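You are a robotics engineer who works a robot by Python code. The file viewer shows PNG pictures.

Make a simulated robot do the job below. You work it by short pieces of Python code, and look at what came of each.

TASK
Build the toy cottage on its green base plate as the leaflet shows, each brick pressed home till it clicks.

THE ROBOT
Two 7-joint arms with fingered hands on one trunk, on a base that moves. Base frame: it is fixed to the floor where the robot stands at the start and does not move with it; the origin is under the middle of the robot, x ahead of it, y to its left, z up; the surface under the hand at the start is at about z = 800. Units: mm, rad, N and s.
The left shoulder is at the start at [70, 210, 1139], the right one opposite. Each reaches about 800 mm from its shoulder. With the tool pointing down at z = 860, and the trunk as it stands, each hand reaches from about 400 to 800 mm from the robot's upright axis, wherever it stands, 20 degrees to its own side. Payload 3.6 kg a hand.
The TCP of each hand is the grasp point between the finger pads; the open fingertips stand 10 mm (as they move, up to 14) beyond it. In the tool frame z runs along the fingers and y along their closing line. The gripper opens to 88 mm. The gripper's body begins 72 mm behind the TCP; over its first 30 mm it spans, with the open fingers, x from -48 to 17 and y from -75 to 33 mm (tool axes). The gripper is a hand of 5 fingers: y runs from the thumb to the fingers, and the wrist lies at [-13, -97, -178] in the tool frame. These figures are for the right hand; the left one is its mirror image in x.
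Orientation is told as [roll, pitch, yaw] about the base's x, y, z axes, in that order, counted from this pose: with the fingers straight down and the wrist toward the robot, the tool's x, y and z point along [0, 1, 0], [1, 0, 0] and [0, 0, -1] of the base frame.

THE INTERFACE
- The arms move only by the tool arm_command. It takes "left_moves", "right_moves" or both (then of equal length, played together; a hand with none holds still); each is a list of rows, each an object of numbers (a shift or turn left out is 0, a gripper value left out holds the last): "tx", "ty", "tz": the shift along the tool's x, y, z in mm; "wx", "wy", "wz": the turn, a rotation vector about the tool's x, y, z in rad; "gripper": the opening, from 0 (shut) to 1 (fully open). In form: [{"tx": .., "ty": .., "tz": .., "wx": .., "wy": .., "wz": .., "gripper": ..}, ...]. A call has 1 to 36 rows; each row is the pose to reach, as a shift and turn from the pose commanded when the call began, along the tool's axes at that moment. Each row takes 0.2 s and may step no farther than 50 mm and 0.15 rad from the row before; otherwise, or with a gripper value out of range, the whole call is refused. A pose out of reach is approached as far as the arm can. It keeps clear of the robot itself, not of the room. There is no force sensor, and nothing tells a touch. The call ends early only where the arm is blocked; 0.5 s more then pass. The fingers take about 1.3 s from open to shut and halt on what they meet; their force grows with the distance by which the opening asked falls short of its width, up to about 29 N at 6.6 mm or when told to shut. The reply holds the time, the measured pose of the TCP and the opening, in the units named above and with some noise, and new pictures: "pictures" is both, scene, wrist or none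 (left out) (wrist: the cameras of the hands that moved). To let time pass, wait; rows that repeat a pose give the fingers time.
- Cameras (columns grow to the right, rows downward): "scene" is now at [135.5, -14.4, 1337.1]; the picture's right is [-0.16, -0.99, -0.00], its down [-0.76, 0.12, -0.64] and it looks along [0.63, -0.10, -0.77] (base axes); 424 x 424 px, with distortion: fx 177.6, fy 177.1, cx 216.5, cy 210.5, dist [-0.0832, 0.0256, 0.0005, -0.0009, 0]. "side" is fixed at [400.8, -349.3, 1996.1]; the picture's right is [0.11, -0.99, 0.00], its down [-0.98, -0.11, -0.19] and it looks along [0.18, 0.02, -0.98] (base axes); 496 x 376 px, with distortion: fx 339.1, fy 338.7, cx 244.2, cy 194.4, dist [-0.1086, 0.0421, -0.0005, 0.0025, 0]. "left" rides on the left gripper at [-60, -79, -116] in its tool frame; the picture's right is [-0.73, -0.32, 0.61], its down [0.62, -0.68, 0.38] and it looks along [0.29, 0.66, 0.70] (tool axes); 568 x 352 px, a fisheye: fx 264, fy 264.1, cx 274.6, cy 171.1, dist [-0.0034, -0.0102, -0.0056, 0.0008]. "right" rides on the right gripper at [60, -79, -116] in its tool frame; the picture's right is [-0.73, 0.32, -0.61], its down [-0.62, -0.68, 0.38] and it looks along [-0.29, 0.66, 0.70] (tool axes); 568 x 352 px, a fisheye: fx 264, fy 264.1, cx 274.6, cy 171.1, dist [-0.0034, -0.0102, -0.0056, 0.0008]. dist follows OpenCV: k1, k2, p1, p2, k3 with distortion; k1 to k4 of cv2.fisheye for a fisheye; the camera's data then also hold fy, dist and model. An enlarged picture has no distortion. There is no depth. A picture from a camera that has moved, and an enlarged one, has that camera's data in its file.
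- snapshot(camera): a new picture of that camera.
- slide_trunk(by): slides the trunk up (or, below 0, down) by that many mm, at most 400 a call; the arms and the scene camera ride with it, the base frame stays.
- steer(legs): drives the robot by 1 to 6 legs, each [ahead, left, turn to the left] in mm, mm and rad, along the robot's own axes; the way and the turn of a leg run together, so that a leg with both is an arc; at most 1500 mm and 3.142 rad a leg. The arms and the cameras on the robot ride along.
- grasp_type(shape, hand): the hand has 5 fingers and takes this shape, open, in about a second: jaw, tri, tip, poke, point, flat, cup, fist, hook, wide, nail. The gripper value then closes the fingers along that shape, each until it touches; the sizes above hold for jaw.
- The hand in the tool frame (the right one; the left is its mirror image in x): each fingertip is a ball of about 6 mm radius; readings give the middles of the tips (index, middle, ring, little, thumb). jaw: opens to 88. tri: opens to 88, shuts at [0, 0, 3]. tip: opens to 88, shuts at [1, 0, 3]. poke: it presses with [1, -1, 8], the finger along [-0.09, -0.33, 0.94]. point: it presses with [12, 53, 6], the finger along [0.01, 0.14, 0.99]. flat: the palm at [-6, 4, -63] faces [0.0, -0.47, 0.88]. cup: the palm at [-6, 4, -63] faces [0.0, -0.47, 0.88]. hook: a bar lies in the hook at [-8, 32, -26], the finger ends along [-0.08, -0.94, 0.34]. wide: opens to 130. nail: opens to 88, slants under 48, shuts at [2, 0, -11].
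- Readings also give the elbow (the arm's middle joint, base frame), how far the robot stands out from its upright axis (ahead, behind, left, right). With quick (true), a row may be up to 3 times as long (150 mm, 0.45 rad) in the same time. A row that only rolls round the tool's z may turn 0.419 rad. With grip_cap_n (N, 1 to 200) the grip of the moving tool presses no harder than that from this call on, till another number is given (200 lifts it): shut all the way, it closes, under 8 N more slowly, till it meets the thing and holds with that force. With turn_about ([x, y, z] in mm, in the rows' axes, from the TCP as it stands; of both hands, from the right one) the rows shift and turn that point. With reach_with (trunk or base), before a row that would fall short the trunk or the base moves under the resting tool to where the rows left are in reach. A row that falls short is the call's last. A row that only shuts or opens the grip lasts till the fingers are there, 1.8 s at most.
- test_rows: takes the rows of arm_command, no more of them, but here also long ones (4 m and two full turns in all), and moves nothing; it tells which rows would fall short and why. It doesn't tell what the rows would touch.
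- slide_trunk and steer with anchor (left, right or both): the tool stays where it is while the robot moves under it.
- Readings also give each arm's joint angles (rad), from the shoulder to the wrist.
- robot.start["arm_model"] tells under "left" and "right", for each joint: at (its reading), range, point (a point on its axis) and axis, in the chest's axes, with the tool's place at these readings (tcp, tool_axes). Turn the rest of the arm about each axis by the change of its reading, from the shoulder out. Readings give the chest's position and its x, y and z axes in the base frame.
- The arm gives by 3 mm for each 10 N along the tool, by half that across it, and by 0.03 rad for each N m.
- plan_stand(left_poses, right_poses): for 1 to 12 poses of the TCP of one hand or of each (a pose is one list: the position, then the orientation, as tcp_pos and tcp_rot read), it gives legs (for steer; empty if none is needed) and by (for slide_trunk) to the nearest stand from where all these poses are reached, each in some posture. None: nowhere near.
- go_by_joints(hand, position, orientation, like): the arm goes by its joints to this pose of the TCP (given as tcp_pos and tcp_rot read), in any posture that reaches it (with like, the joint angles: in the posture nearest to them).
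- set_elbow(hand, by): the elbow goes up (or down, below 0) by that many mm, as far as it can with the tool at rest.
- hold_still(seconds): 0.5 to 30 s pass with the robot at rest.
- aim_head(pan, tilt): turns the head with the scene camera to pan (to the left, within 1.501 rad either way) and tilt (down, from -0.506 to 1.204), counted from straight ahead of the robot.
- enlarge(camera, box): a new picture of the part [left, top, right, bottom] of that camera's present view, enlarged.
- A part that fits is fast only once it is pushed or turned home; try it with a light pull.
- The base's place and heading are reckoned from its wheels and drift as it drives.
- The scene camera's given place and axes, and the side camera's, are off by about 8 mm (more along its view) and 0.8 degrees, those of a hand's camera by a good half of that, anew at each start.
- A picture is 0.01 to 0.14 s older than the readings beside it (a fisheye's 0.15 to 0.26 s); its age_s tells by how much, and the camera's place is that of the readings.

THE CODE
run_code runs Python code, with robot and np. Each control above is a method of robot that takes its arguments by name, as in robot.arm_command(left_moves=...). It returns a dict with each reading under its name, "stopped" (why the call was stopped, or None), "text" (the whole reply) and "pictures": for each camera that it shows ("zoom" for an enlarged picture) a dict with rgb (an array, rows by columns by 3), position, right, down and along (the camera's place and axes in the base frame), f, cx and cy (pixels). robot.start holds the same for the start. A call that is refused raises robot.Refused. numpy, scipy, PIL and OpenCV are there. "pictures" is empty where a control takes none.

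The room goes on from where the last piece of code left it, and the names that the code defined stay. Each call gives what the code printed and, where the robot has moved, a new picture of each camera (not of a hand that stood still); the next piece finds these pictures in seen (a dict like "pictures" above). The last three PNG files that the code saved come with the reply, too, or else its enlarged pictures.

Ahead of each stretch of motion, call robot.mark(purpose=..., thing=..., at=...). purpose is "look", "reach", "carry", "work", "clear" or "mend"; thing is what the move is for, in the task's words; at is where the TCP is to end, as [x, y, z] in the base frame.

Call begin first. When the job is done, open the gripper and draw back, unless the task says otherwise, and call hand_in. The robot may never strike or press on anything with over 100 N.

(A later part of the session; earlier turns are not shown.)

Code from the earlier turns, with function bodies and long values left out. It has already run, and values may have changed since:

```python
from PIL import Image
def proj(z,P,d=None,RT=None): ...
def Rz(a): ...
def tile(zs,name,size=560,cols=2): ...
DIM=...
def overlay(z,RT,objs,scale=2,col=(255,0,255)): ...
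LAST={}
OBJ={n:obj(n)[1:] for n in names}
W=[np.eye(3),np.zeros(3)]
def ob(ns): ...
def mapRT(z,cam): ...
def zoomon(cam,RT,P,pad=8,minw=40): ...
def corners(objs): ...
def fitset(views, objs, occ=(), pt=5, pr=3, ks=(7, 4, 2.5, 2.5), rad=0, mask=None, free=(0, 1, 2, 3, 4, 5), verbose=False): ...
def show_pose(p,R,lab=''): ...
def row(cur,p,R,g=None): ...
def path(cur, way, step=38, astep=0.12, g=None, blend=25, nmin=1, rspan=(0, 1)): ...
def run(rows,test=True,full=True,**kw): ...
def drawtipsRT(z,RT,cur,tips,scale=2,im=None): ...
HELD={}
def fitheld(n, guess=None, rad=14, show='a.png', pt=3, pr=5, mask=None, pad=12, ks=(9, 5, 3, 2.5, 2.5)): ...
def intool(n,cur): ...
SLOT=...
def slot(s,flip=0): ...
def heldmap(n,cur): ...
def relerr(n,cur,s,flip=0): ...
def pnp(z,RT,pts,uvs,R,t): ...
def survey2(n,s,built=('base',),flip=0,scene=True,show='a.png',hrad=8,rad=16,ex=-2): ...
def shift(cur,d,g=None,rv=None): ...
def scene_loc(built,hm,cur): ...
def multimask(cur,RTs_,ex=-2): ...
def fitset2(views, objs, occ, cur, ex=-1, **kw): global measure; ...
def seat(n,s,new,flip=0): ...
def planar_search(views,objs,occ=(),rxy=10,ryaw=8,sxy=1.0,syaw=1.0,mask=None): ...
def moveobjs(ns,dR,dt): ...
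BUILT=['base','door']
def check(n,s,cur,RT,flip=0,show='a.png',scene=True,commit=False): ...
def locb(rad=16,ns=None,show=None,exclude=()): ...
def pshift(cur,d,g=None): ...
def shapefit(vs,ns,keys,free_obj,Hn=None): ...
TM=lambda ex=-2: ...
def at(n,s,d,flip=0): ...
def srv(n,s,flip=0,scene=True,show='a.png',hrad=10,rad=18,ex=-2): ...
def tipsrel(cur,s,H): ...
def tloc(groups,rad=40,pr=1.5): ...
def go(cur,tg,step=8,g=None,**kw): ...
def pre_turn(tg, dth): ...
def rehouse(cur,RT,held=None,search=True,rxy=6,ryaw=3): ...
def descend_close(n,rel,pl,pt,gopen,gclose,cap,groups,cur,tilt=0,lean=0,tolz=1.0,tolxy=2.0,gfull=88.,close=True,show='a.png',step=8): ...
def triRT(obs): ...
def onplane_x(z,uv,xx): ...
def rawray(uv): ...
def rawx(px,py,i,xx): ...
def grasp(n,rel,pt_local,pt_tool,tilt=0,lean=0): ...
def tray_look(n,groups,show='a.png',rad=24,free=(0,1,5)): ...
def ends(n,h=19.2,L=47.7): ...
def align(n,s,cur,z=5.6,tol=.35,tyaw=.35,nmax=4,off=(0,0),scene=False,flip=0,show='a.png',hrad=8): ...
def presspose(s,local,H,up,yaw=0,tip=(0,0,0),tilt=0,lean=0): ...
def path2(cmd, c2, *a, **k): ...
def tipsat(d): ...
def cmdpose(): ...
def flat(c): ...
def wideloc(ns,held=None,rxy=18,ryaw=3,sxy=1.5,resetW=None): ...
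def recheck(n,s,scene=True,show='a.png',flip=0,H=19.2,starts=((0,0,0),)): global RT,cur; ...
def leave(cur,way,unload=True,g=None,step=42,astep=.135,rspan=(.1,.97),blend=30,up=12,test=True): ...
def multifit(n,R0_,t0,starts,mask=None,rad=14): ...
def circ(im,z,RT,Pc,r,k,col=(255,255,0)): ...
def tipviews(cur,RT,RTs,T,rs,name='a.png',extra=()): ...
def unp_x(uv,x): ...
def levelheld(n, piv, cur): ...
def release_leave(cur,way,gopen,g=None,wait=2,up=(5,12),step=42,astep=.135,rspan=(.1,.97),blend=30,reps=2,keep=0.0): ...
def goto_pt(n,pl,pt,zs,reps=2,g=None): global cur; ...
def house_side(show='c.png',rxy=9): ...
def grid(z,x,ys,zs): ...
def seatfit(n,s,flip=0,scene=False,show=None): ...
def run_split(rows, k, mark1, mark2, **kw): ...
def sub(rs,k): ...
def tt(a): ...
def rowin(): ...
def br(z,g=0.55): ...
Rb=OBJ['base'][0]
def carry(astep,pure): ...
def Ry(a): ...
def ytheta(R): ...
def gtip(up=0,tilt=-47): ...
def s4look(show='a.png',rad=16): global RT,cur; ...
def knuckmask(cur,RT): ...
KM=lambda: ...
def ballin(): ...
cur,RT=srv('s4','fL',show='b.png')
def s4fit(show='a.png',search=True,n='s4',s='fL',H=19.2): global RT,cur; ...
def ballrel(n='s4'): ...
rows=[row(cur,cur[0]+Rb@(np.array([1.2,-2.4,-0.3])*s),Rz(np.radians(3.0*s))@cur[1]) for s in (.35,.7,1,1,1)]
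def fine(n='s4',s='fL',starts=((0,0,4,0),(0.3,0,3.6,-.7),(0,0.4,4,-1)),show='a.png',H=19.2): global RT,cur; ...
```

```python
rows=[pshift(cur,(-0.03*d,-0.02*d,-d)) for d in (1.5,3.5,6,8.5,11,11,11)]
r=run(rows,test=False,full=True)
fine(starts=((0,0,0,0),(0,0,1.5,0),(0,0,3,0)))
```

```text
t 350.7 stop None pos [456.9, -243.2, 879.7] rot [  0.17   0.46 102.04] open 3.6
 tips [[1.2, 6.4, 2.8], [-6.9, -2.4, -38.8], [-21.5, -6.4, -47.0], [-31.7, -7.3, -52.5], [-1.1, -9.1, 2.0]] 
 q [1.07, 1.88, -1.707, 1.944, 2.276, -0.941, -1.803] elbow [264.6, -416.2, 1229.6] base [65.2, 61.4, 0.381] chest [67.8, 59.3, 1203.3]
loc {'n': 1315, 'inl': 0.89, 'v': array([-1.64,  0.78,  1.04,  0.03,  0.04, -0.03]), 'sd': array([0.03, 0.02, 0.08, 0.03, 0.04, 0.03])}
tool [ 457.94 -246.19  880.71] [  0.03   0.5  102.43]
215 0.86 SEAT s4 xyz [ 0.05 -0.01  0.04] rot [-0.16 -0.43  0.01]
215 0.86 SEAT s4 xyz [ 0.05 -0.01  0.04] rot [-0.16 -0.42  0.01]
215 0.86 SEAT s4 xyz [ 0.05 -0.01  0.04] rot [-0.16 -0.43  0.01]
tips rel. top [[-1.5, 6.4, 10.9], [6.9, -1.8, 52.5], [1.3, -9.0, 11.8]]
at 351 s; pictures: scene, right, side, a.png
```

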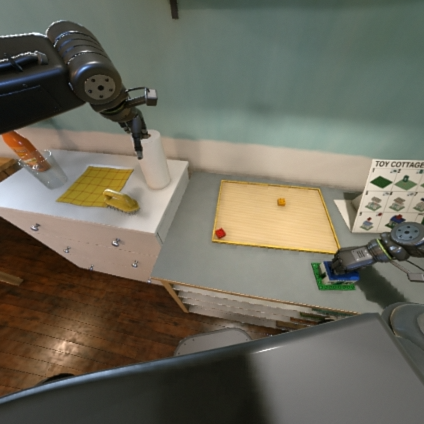

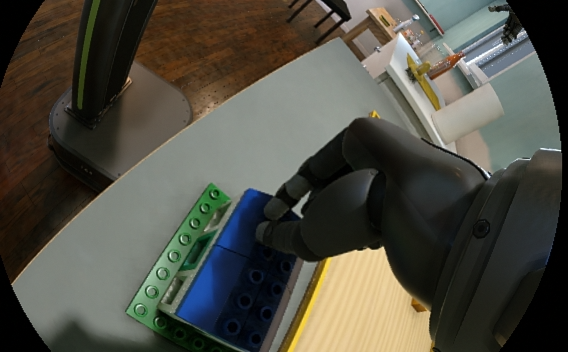

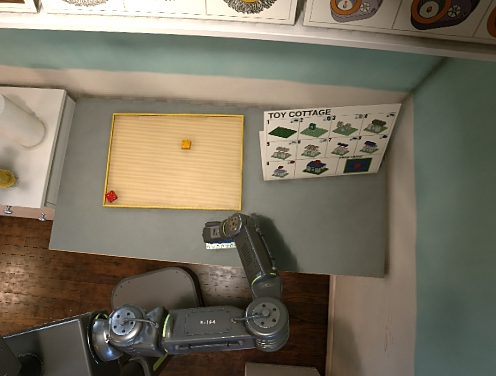

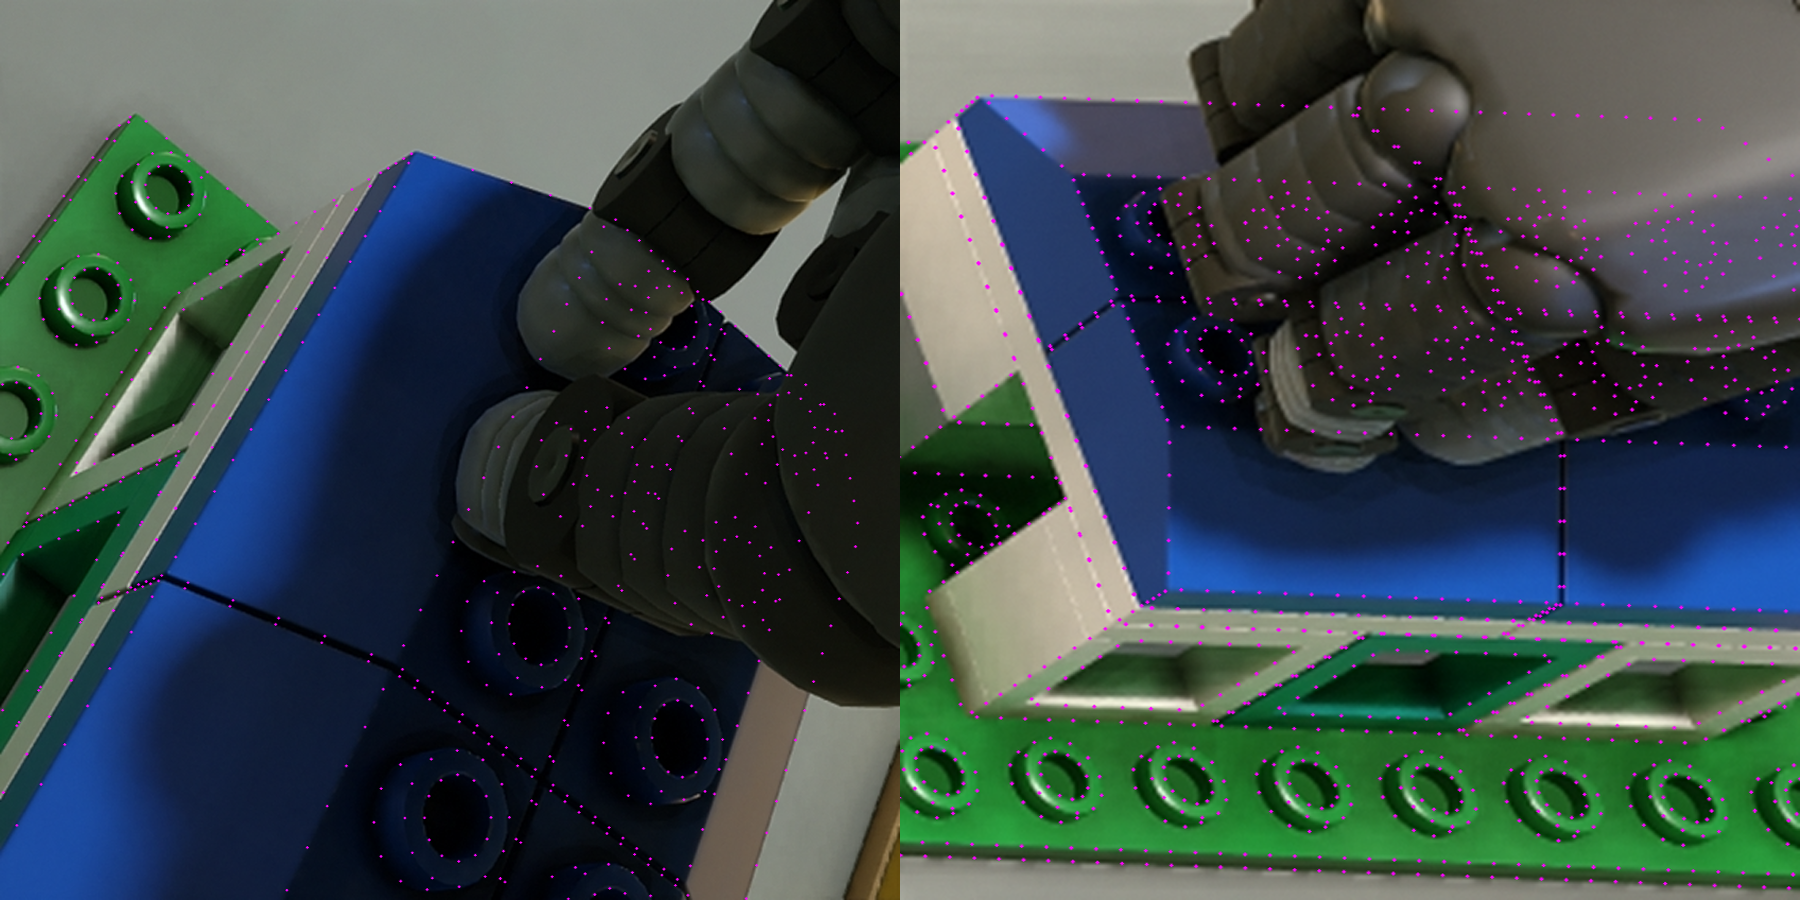

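```python
OBJ['s4']=slot('fL')
z0=robot.snapshot(camera='side')['pictures']['side']; RTs=mapRT(z0,'side')
z=zoomon('side',RTs,OBJ['red'][1]+np.array([[a_,b_,c_] for a_ in(-50,50) for b_ in(-50,50) for c_ in (0,20)]),pad=2)
dR,dt,info=fitset([(z,RTs)],ob(['red']),(),5,5,rad=20,free=(0,1,5)); print(info)
im=Image.fromarray(overlay(z,RTs,ob(['red']))); 
from PIL import ImageDraw
k=3; im=im.resize((im.width*k,im.height*k),Image.LANCZOS); dr=ImageDraw.Draw(im)
R_,t_=OBJ['red']
for s in (1,-1):
    for rr,dd in ((6.5,27.5),):
        c=t_+R_@np.array([0,s*dd,10.]); P=c+np.array([[rr*np.cos(a_),rr*np.sin(a_),0] for a_ in np.linspace(0,6.3,30)]); uv=proj(z,P,RT=RTs)*k; dr.line([tuple(p) for p in uv],fill=(0,255,255),width=2)
im.save('a.png')
z0=robot.snapshot(camera='scene')['pictures']['scene']; RTc=mapRT(z0,'scene'); zc=zoomon('scene',RTc,OBJ['red'][1]+np.array([[a_,b_,c_] for a_ in(-40,40) for b_ in(-40,40) for c_ in (0,20)]),pad=2)
Image.fromarray(zc['rgb']).resize((848,848),Image.LANCZOS).save('b.png'); zred=z; print(DIM['red'],SLOT['red'])
```

```text
{'n': 199, 'inl': 0.91, 'v': array([-0.09, -0.35,  0.  ,  0.  ,  0.  ,  0.08]), 'sd': array([0.06, 0.06, 0.  , 0.  , 0.  , 0.27])}
(2, 2, 19.2) (0, 0, 64, 0)
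at 351 s; pictures: b.png
```

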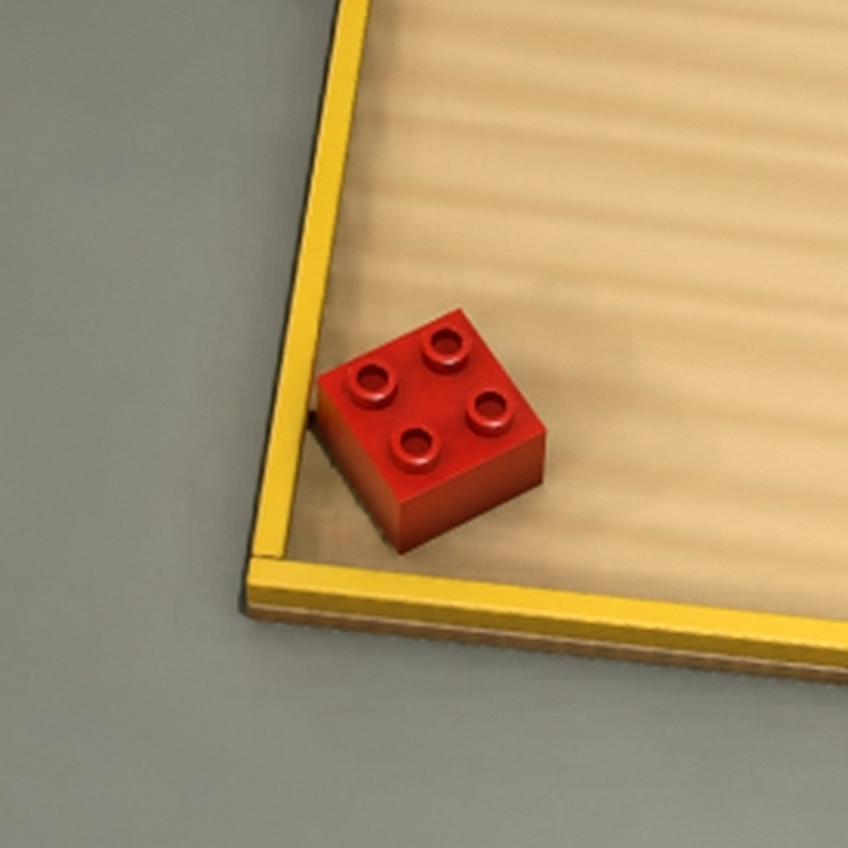

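View /tmp/a.png

```text
The path /tmp/a.png does not exist. Please provide a valid path.
```

```python
im.resize((1100,int(1100*im.height/im.width))).save('c.png'); print(im.size)
```

```text
(2976, 2250)
at 351 s; pictures: c.png
```

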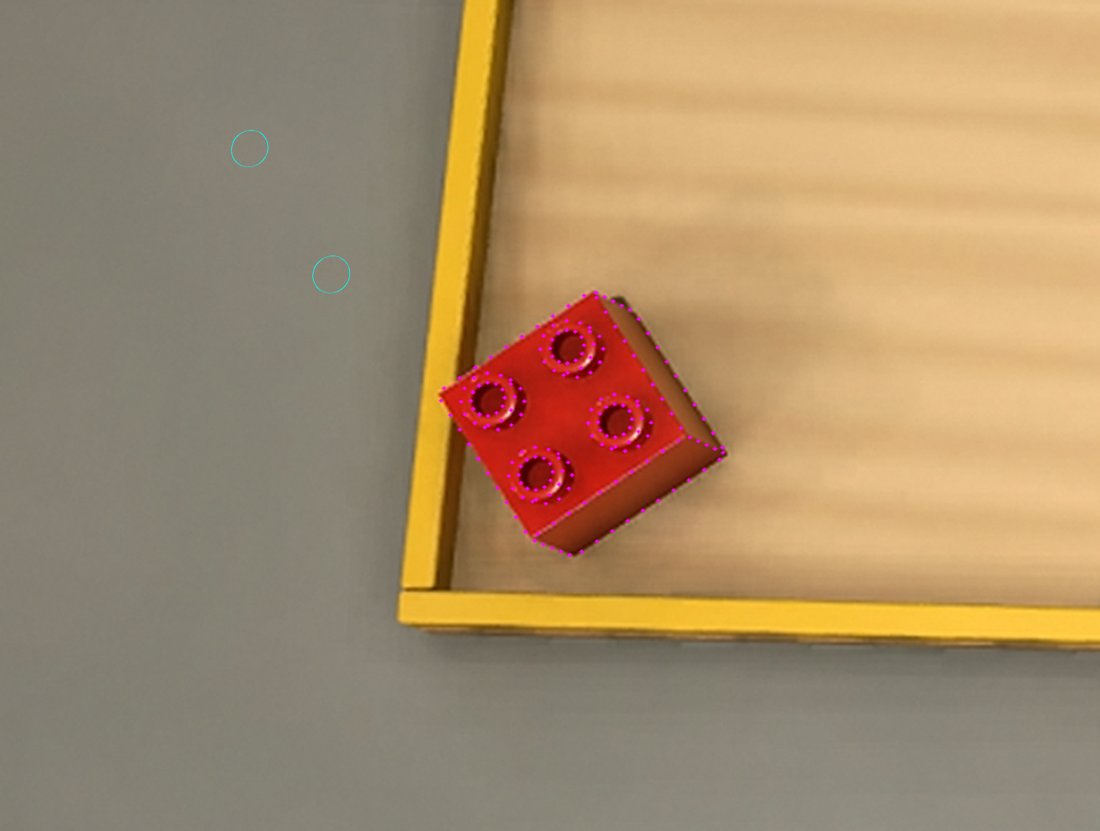

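```python
PL=np.array([3.0,0,15.2]); PT=np.array([0.6,0.0,5.8])
R_,t_=OBJ['red']; tg=grasp('red',90,PL+[0,0,20],PT); show_pose(*tg,'tg')
robot.mark(purpose='reach',thing='red brick',at=(W[0].T@(grasp('red',90,PL,PT)[0]-W[1])).tolist())
way=[cur[0]+[5,15,28],np.array([540,20,895.]),tg[0]+[-3,-15,22],tg]
rows=leave(cur,way,step=42,astep=.13,blend=60,test=False)
rows[4]['gripper']=40/88; rows+=rows[-1:]
t=tt(rows); print(len(rows),t)
if t.startswith('every'):
    r=run(rows,test=False)
    zz,RT=wideloc(['red'],None,rxy=12,ryaw=3,sxy=1)
    def redlook(show='a.png',rad=16):
        global cur,RT
        cur,RT=tloc([['red']],rad=rad)
        tips=np.array(LAST['r']['right_fingertips'])[[0,4]]
        zt=zoomon('right',RT,np.vstack([corners(ob(['red'])),cur[0]+tips@cur[1].T]),pad=18)
        Image.fromarray(drawtipsRT(zt,RT,cur,tips+[0.3,0,3],im=overlay(zt,RT,ob(['red'])))).resize((900,900),Image.LANCZOS).save(show)
        return ballrel('red')
    redlook()
```

```text
tg [567.51 152.21 843.68] [ 0.   0.  41.6]
cmd [ 457.76 -246.88  871.9 ] [  0.08   0.14 102.67]
18 every row is in reac
t 355.3 stop None pos [570.9, 156.3, 842.3] rot [-0.06  0.29 41.2 ] open 39.0
 tips [[0.4, 25.8, 2.5], [-6.9, -2.4, -38.8], [-21.5, -6.4, -47.0], [-31.7, -7.3, -52.5], [-0.1, -26.8, 2.7]] 
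 q [0.969, 0.73, -1.426, 1.892, 0.536, -1.056, 0.984] elbow [471.1, -205.7, 1067.0] base [65.2, 61.5, 0.381] chest [69.8, 59.4, 1205.7]
search (np.float64(-1.0), np.float64(1.0), np.float64(0.0))
tool [570.95 152.64 845.11] [ 0.04  0.35 41.45]
loc {'n': 174, 'inl': 0.84, 'v': array([-0.88,  0.22,  1.49,  0.1 , -0.1 ,  0.6 ]), 'sd': array([0.1 , 0.03, 0.15, 0.14, 0.13, 0.09])}
tool [571.86 152.4  843.61] [ 0.03  0.49 40.86]
balls in brick [[6.0, 29.1, 35.2], [5.8, -23.5, 35.5]]
at 355 s; pictures: scene, right, side, a.png
```

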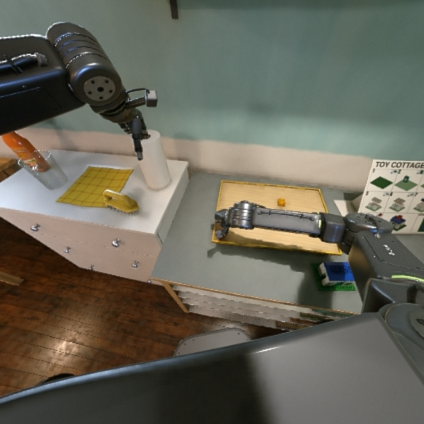

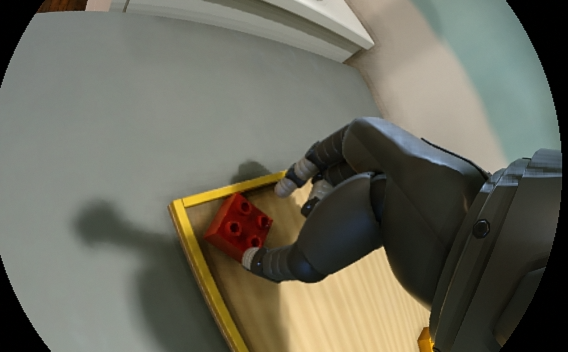

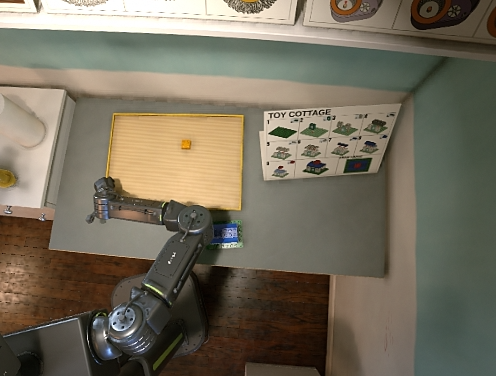

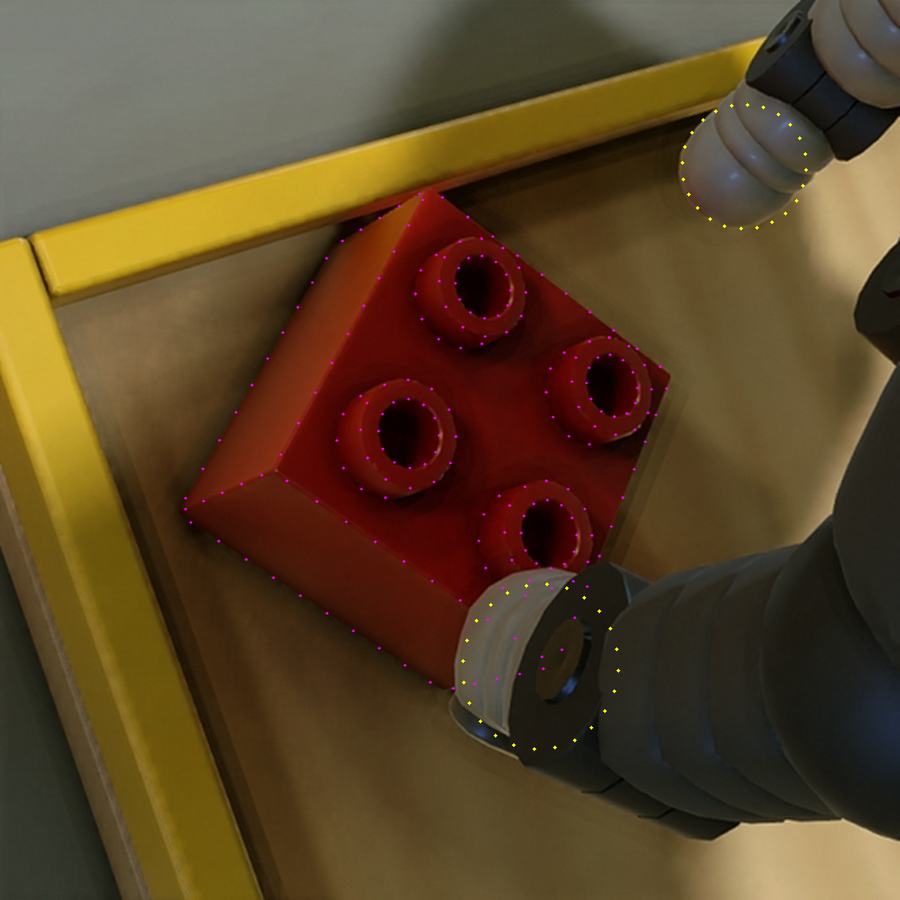

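```python
PL=np.array([3.5,-1.2,15.6]); PT=np.array([0.45,-0.5,5.6])
g1=grasp('red',90,PL+[0,0,13],PT); g2=grasp('red',90,PL+[0,0,6],PT); g3=grasp('red',90,PL+[0,0,0.5],PT)
r=run([row(cur,*g1),row(cur,*g2),row(cur,*g3),row(cur,*g3),row(cur,*g3)],test=False,full=False); b_=redlook()
```

```text
t 356.5 stop None pos [567.2, 154.7, 823.6] rot [ 0.11 -0.34 41.83] open 39.0
loc {'n': 181, 'inl': 0.83, 'v': array([-0.03, -0.71, -0.97,  0.12, -0.09,  0.07]), 'sd': array([0.12, 0.04, 0.14, 0.14, 0.13, 0.11])}
tool [568.18 151.09 825.2 ] [ 0.14 -0.06 41.34]
balls in brick [[4.3, 25.6, 17.0], [4.5, -27.0, 16.8]]
at 357 s; pictures: scene, right, side, a.png
```

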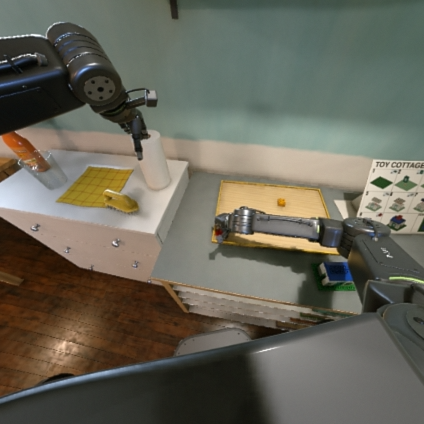

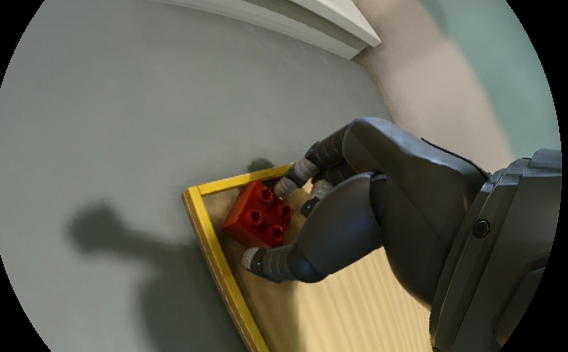

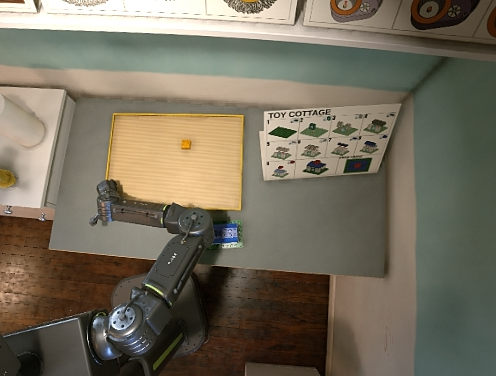

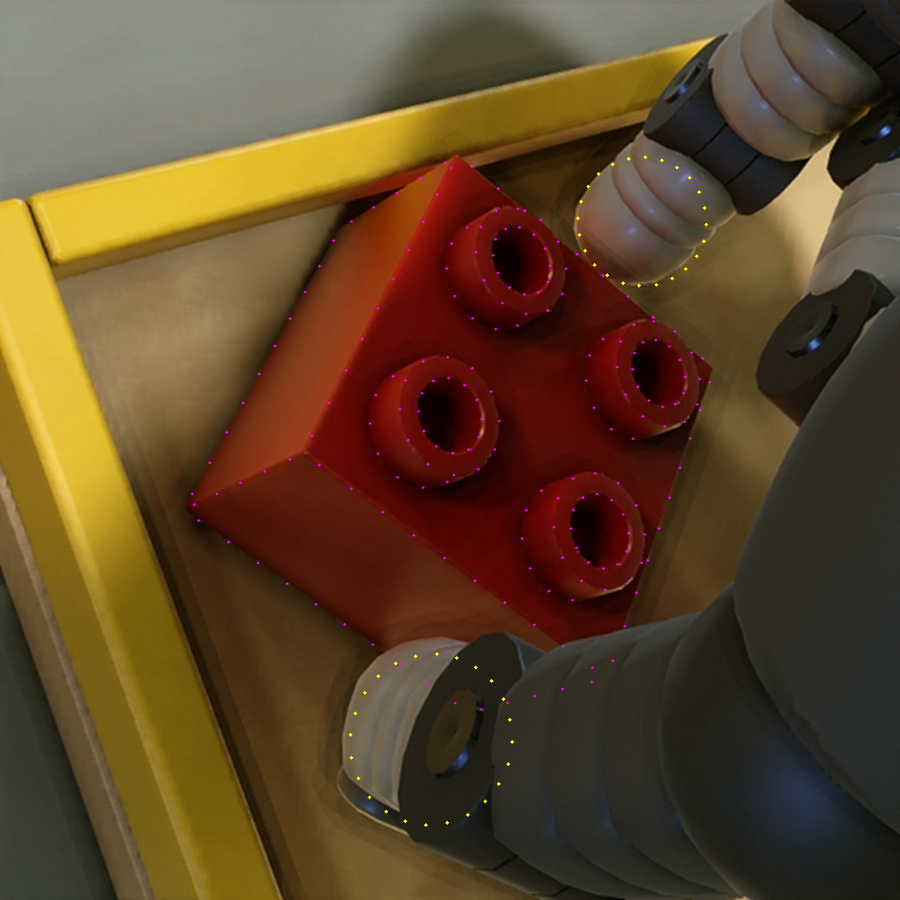

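```python
d=dict(tx=1.7,ty=-0.5,tz=2.1)
r=run([dict(tx=0.7,ty=-0.5,tz=1.0,gripper=35/88),d,d,dict(d,gripper=18/88),dict(d,gripper=18/88)],test=False,grip_cap_n=10)
Rh,th=intool('red',cur); fitheld('red',(Rh,th-np.array([1.5,-.5,2.0])),rad=16,mask=KM())
def ballin(n):
    tips=np.array(LAST['r']['right_fingertips'])[[0,4]]+[0.3,0,3]; Rh,th=HELD[n]; print('balls in brick',((tips-th)@Rh).round(1).tolist())
ballin('red')
```

```text
t 358.5 stop None pos [565.8, 155.7, 821.6] rot [ 0.11 -0.34 41.83] open 28.4
 tips [[-0.1, 20.0, 3.1], [-7.2, -2.6, -46.7], [-20.6, -5.6, -51.3], [-29.9, -6.5, -56.0], [0.0, -18.5, 2.2]] 
 q [0.918, 0.724, -1.435, 1.868, 0.475, -1.009, 0.998] elbow [463.2, -207.4, 1057.2] base [65.2, 61.5, 0.381] chest [69.8, 59.4, 1205.7]
held red t [ 4.53  1.49 19.17] zaxis [0.005, 0.012, -1.0] {'n': 169, 'inl': 0.89, 'v': array([ 1.22,  0.9 , -1.35,  0.64, -0.12, -0.63]), 'sd': array([0.08, 0.13, 0.15, 0.16, 0.13, 0.11])}
balls in brick [[4.7, 18.3, 13.3], [4.0, -20.2, 13.7]]
at 359 s; pictures: scene, right, side, a.png
```

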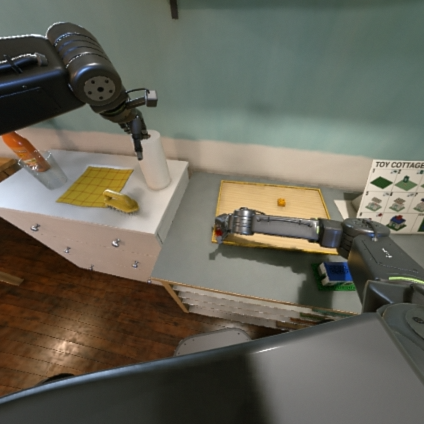

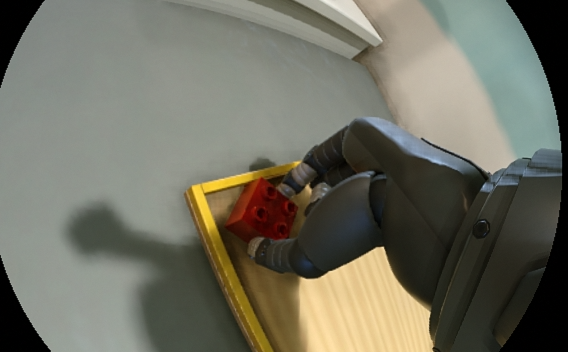

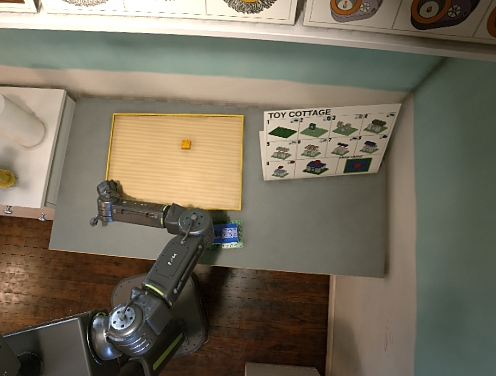

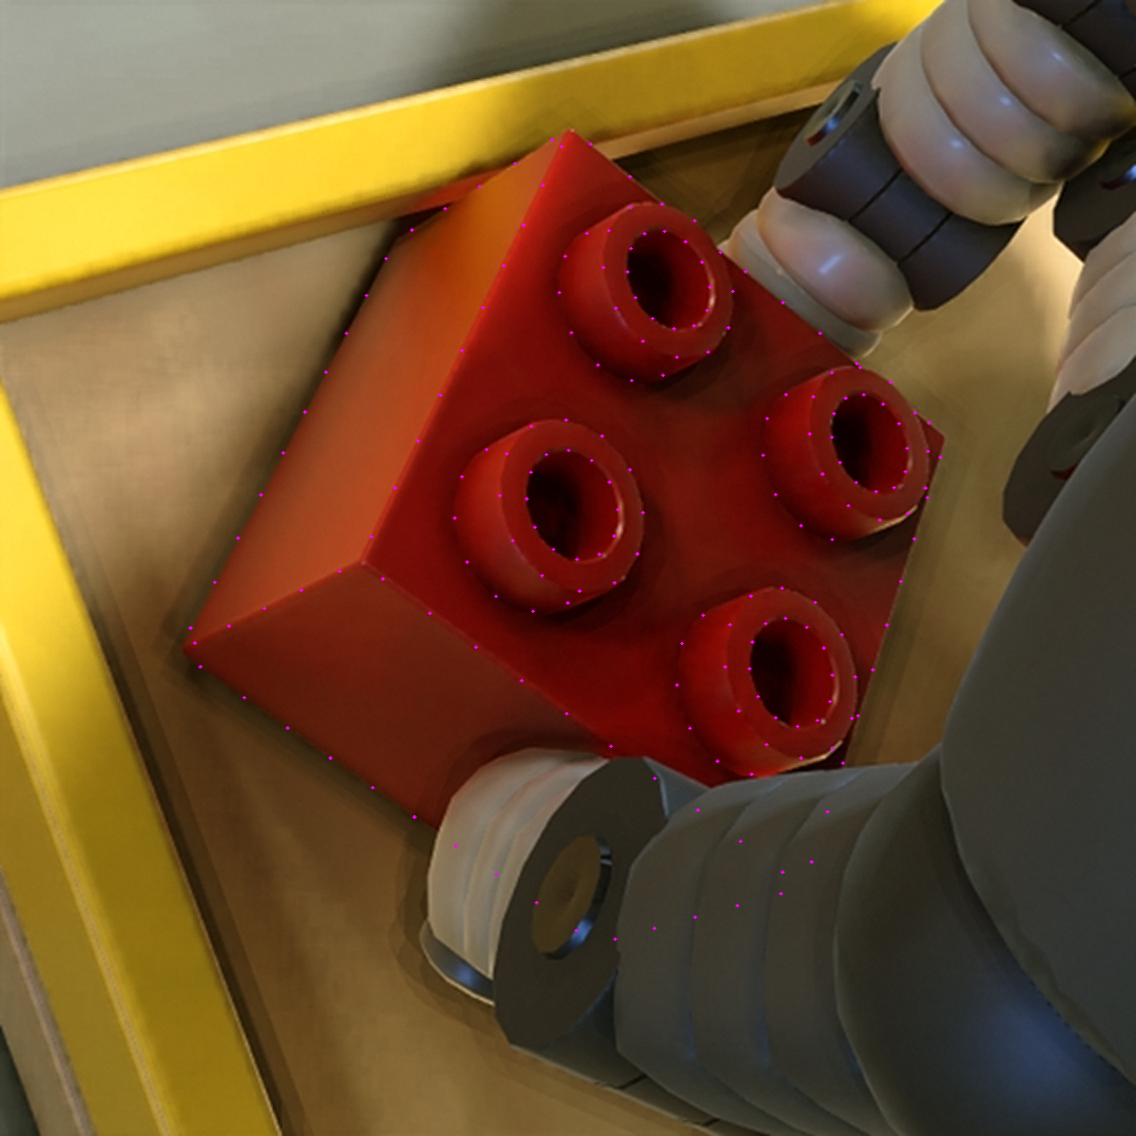

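```python
del OBJ['red']
W[0]=np.eye(3); W[1]=np.array([1.6,-3.0,0.8])
cmd=cmdpose(); show_pose(*cmd,'cmd'); hv=at('red','red',(0,0,16)); show_pose(*hv,'hv')
robot.mark(purpose='carry',thing='red brick',at=(at('red','red',(0,0,4))[0]-W[1]).tolist())
a=path(cmd,[cmd[0]+[2,-8,45],np.array([530,-60,912.]),hv[0]+[6,35,16],hv],step=40,astep=.13,rspan=(.1,.9),blend=40); 
a=[row(cmd,cmd[0]+[0.5,-1.5,4],cmd[1])]+a+a[-1:]*2
print([(cmd[0]+cmd[1]@[d['tx'],d['ty'],d['tz']]).round(0).tolist() for d in a])
t=tt(a); print(len(a),t)
if t.startswith('every'):
    r=run(a,test=False); fitheld('red',mask=KM(),show='b.png'); ballin('red')
    zz,RT=wideloc(BUILT,'red',rxy=7,ryaw=1,sxy=1); cur,RT=srv('red','red')
```

```text
cmd [564.9  151.15 822.81] [-0.01 -0.42 41.91]
hv [ 483.02 -267.82  902.13] [ 0.27 -0.71 99.68]
[[565.0, 150.0, 827.0], [566.0, 148.0, 841.0], [565.0, 137.0, 862.0], [561.0, 113.0, 874.0], [556.0, 82.0, 881.0], [550.0, 48.0, 889.0], [543.0, 12.0, 896.0], [536.0, -25.0, 904.0], [529.0, -62.0, 910.0], [521.0, -100.0, 913.0], [512.0, -136.0, 915.0], [504.0, -170.0, 916.0], [497.0, -201.0, 917.0], [490.0, -229.0, 916.0], [486.0, -251.0, 910.0], [483.0, -268.0, 902.0], [483.0, -268.0, 902.0], [483.0, -268.0, 902.0]]
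18 every row is in reac
t 363.0 stop None pos [481.9, -264.2, 902.6] rot [ 0.11 -0.74 99.58] open 28.3
 tips [[0.9, 19.7, 3.4], [-6.6, -2.5, -48.6], [-20.2, -3.7, -55.3], [-31.0, -5.8, -58.9], [0.0, -18.5, 2.2]] 
 q [1.129, 1.885, -1.677, 1.843, 2.332, -1.051, -1.81] elbow [266.4, -413.8, 1233.5] base [65.2, 61.5, 0.381] chest [68.7, 57.3, 1205.3]
held red t [ 4.83  1.47 19.55] zaxis [0.001, 0.024, -1.0] {'n': 173, 'inl': 0.88, 'v': array([0.26, 0.09, 0.38, 0.65, 0.23, 0.18]), 'sd': array([0.07, 0.11, 0.13, 0.14, 0.12, 0.11])}
balls in brick [[3.9, 17.9, 13.6], [4.3, -20.4, 13.9]]
search (np.float64(1.0), np.float64(0.0), np.float64(0.0))
tool [ 483.35 -267.57  903.96] [ 0.13 -0.57 99.39]
loc 2067 0.88 [ 0.32  0.08 -0.15 -0.26 -0.05 -0.44]
tool [ 483.09 -267.9   904.1 ] [ 0.14 -0.84 99.84]
scene 1931 0.88
held [ 4.76  1.69 19.82] [-0.0, 0.023, -1.0] 338 0.69 [0.03 0.04 0.04 0.13 0.12 0.1 ]
ERR vs slot red xyz [-0.14  0.15 17.32] rot [-0.48  0.17  0.06]
at 363 s; pictures: scene, right, side, b.png, a.png
```

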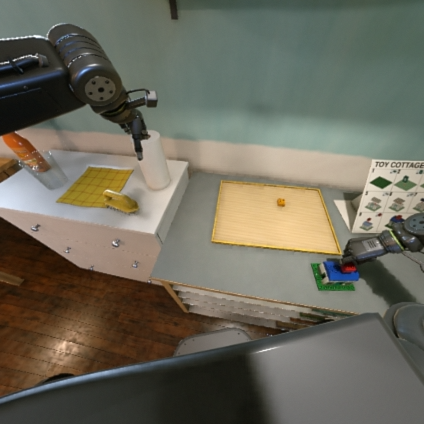

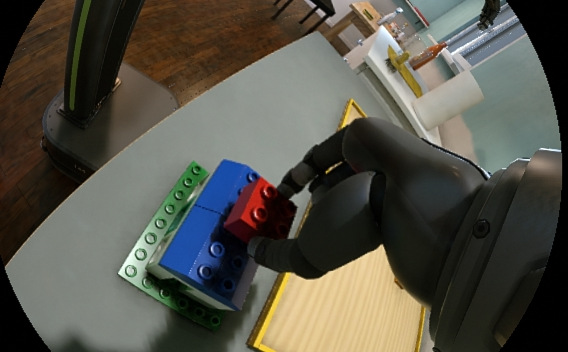

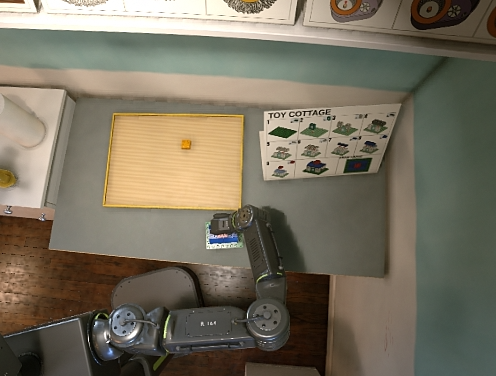

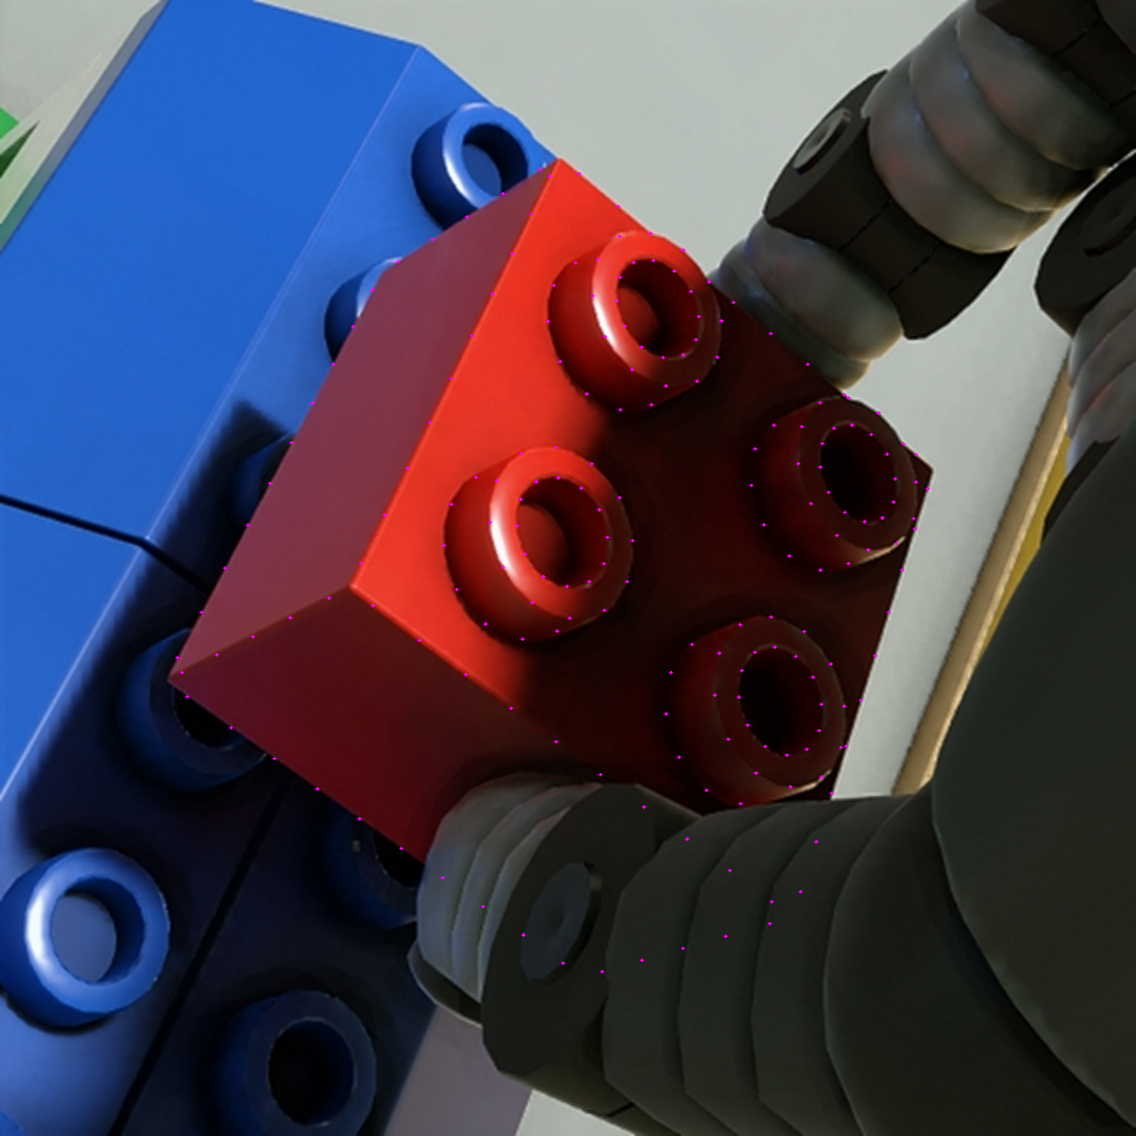

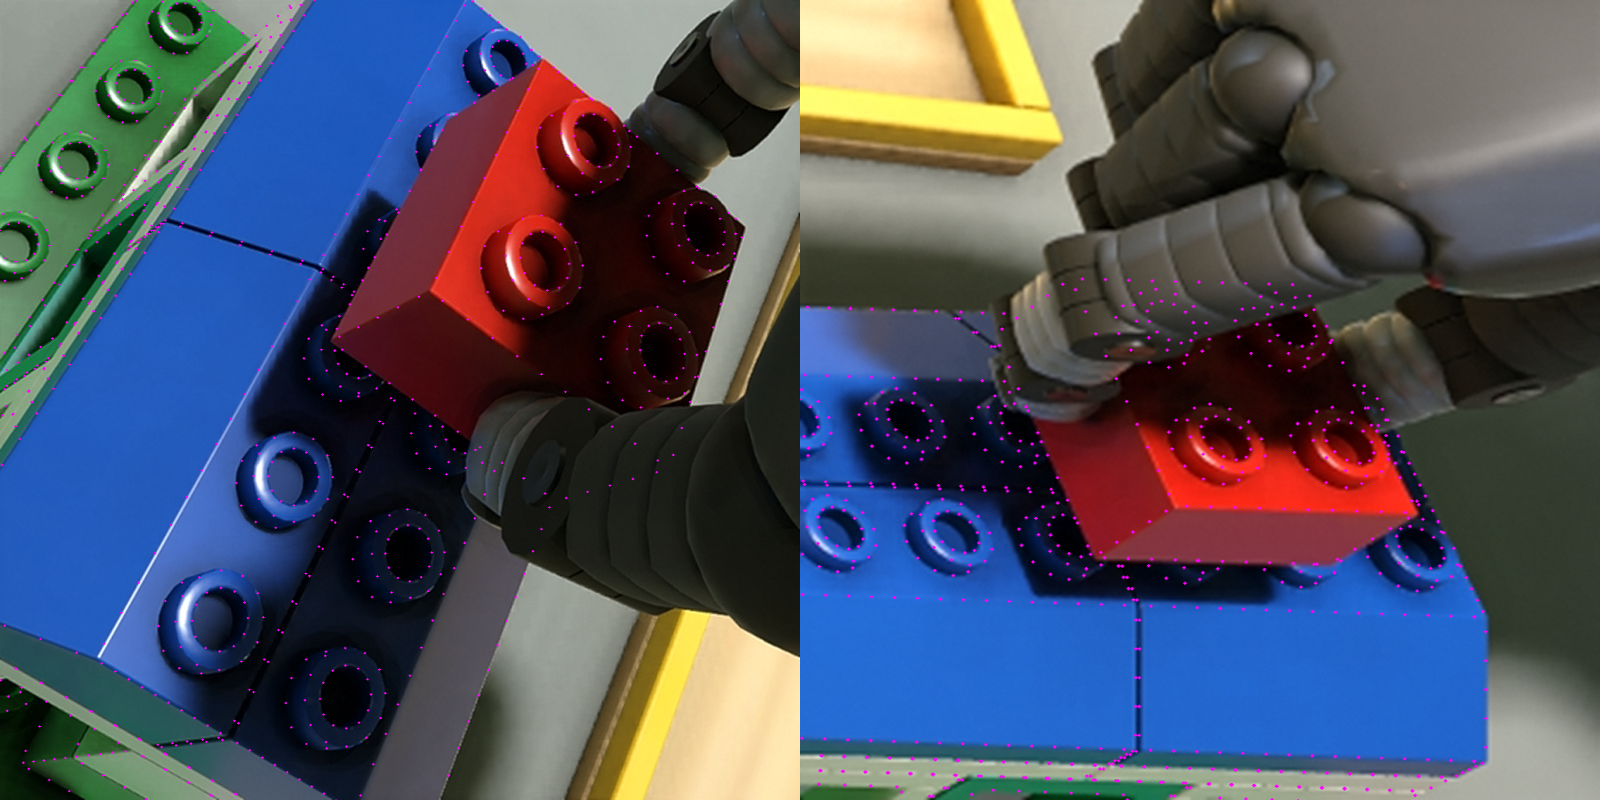

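```python
z1=robot.enlarge(camera='side',box=[262,104,402,184])['pictures']['zoom']
z2=robot.enlarge(camera='side',box=[298,152,378,180])['pictures']['zoom']
Image.fromarray(z1['rgb']).resize((1400,int(1400*z1['rgb'].shape[0]/z1['rgb'].shape[1])),Image.LANCZOS).save('a.png')
Image.fromarray(z2['rgb']).resize((1400,int(1400*z2['rgb'].shape[0]/z2['rgb'].shape[1])),Image.LANCZOS).save('b.png')
```

```text
at 363 s; pictures: a.png, b.png
```

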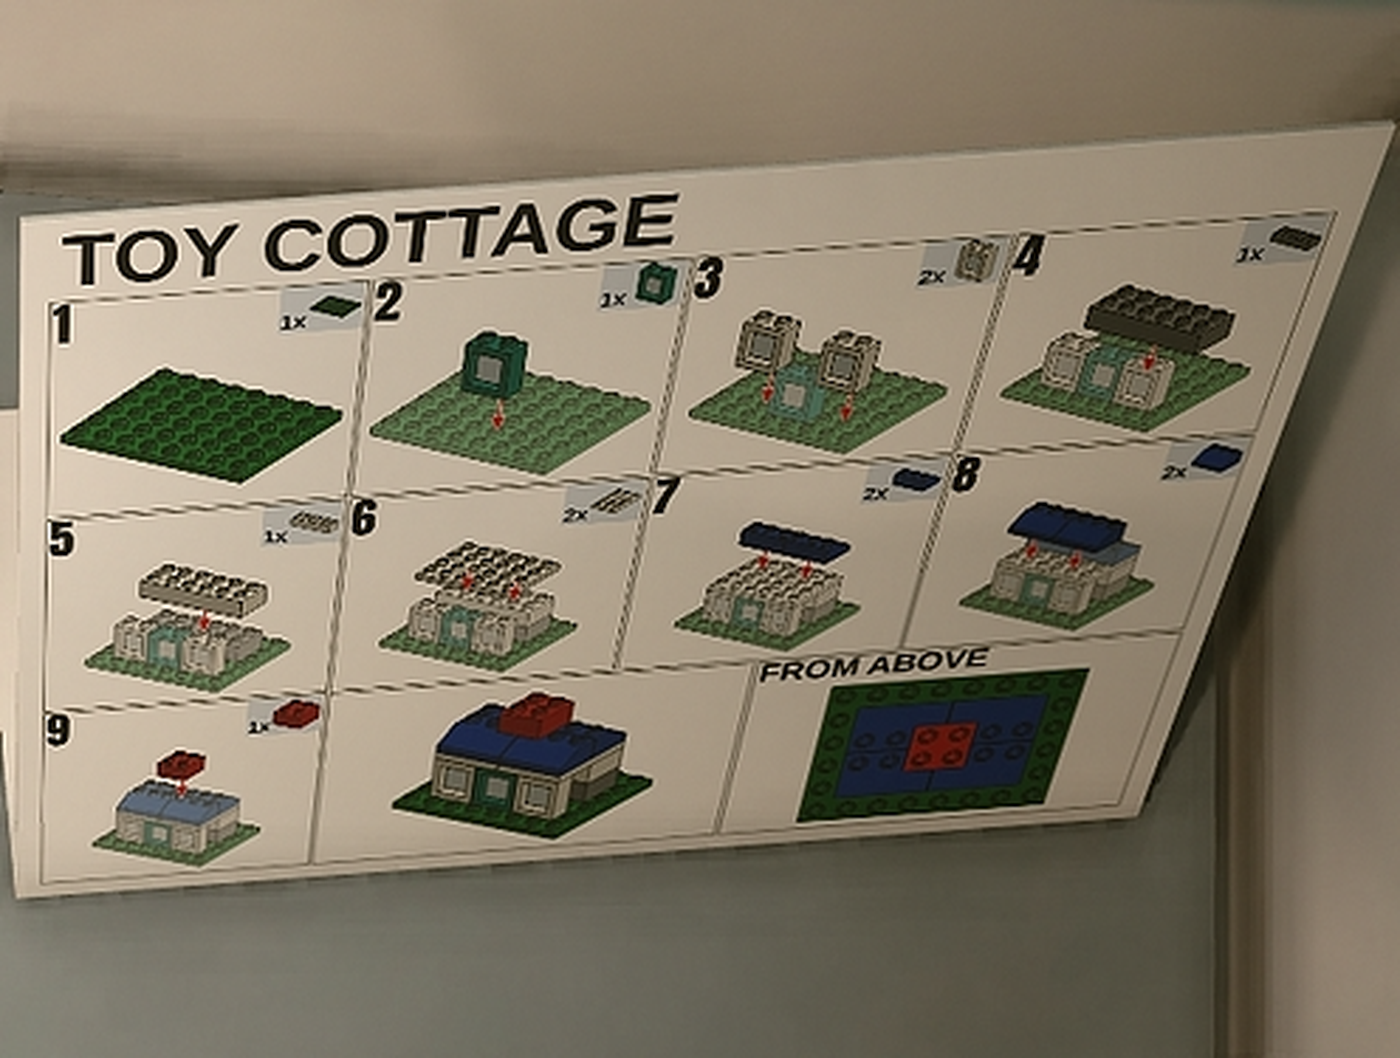

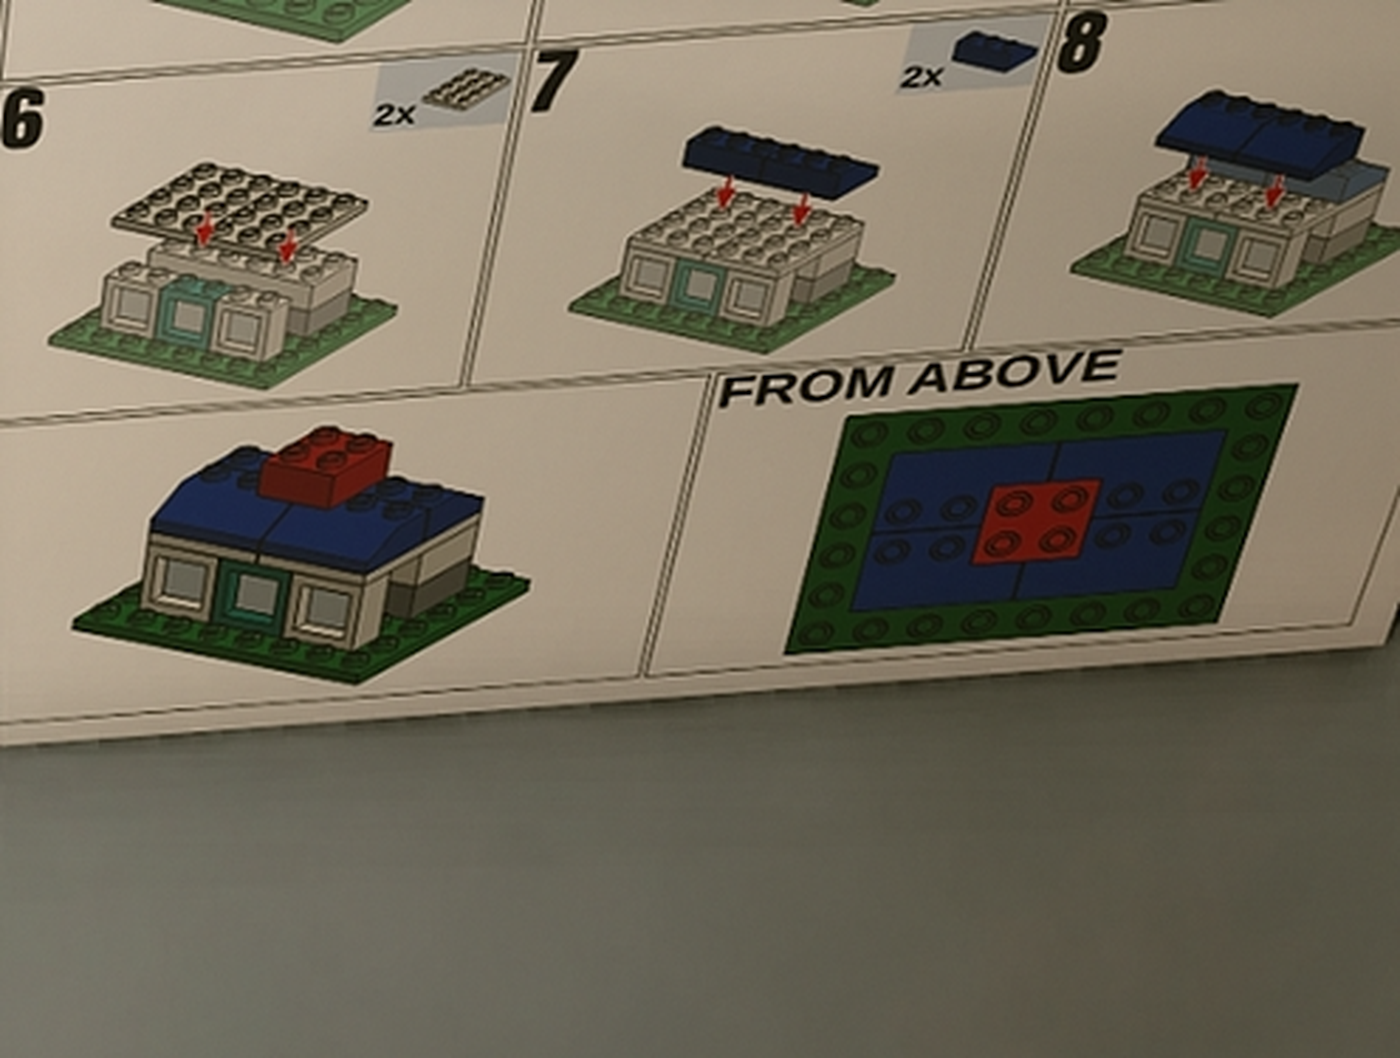

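```python
ps=[at('red','red',(0,0,z_)) for z_ in (12,7,4.6)]
r=run([row(cur,*p) for p in ps]+[row(cur,*ps[-1])]*2,test=False,full=False)
cur,RT=srv('red','red')
```

```text
t 364.0 stop None pos [481.5, -264.6, 889.9] rot [ 0.11 -0.74 99.52] open 28.3
loc 2007 0.86 [ 0.5  -1.59  1.43  0.07 -0.01 -0.15]
tool [ 483.06 -267.18  890.53] [ 0.14 -0.86 99.84]
scene 1952 0.86
held [ 5.21  0.9  18.92] [-0.001, 0.029, -1.0] 335 0.82 [0.03 0.04 0.04 0.13 0.13 0.1 ]
ERR vs slot red xyz [-0.49  0.07  4.64] rot [-0.79  0.21 -0.15]
at 364 s; pictures: scene, right, side, a.png
```

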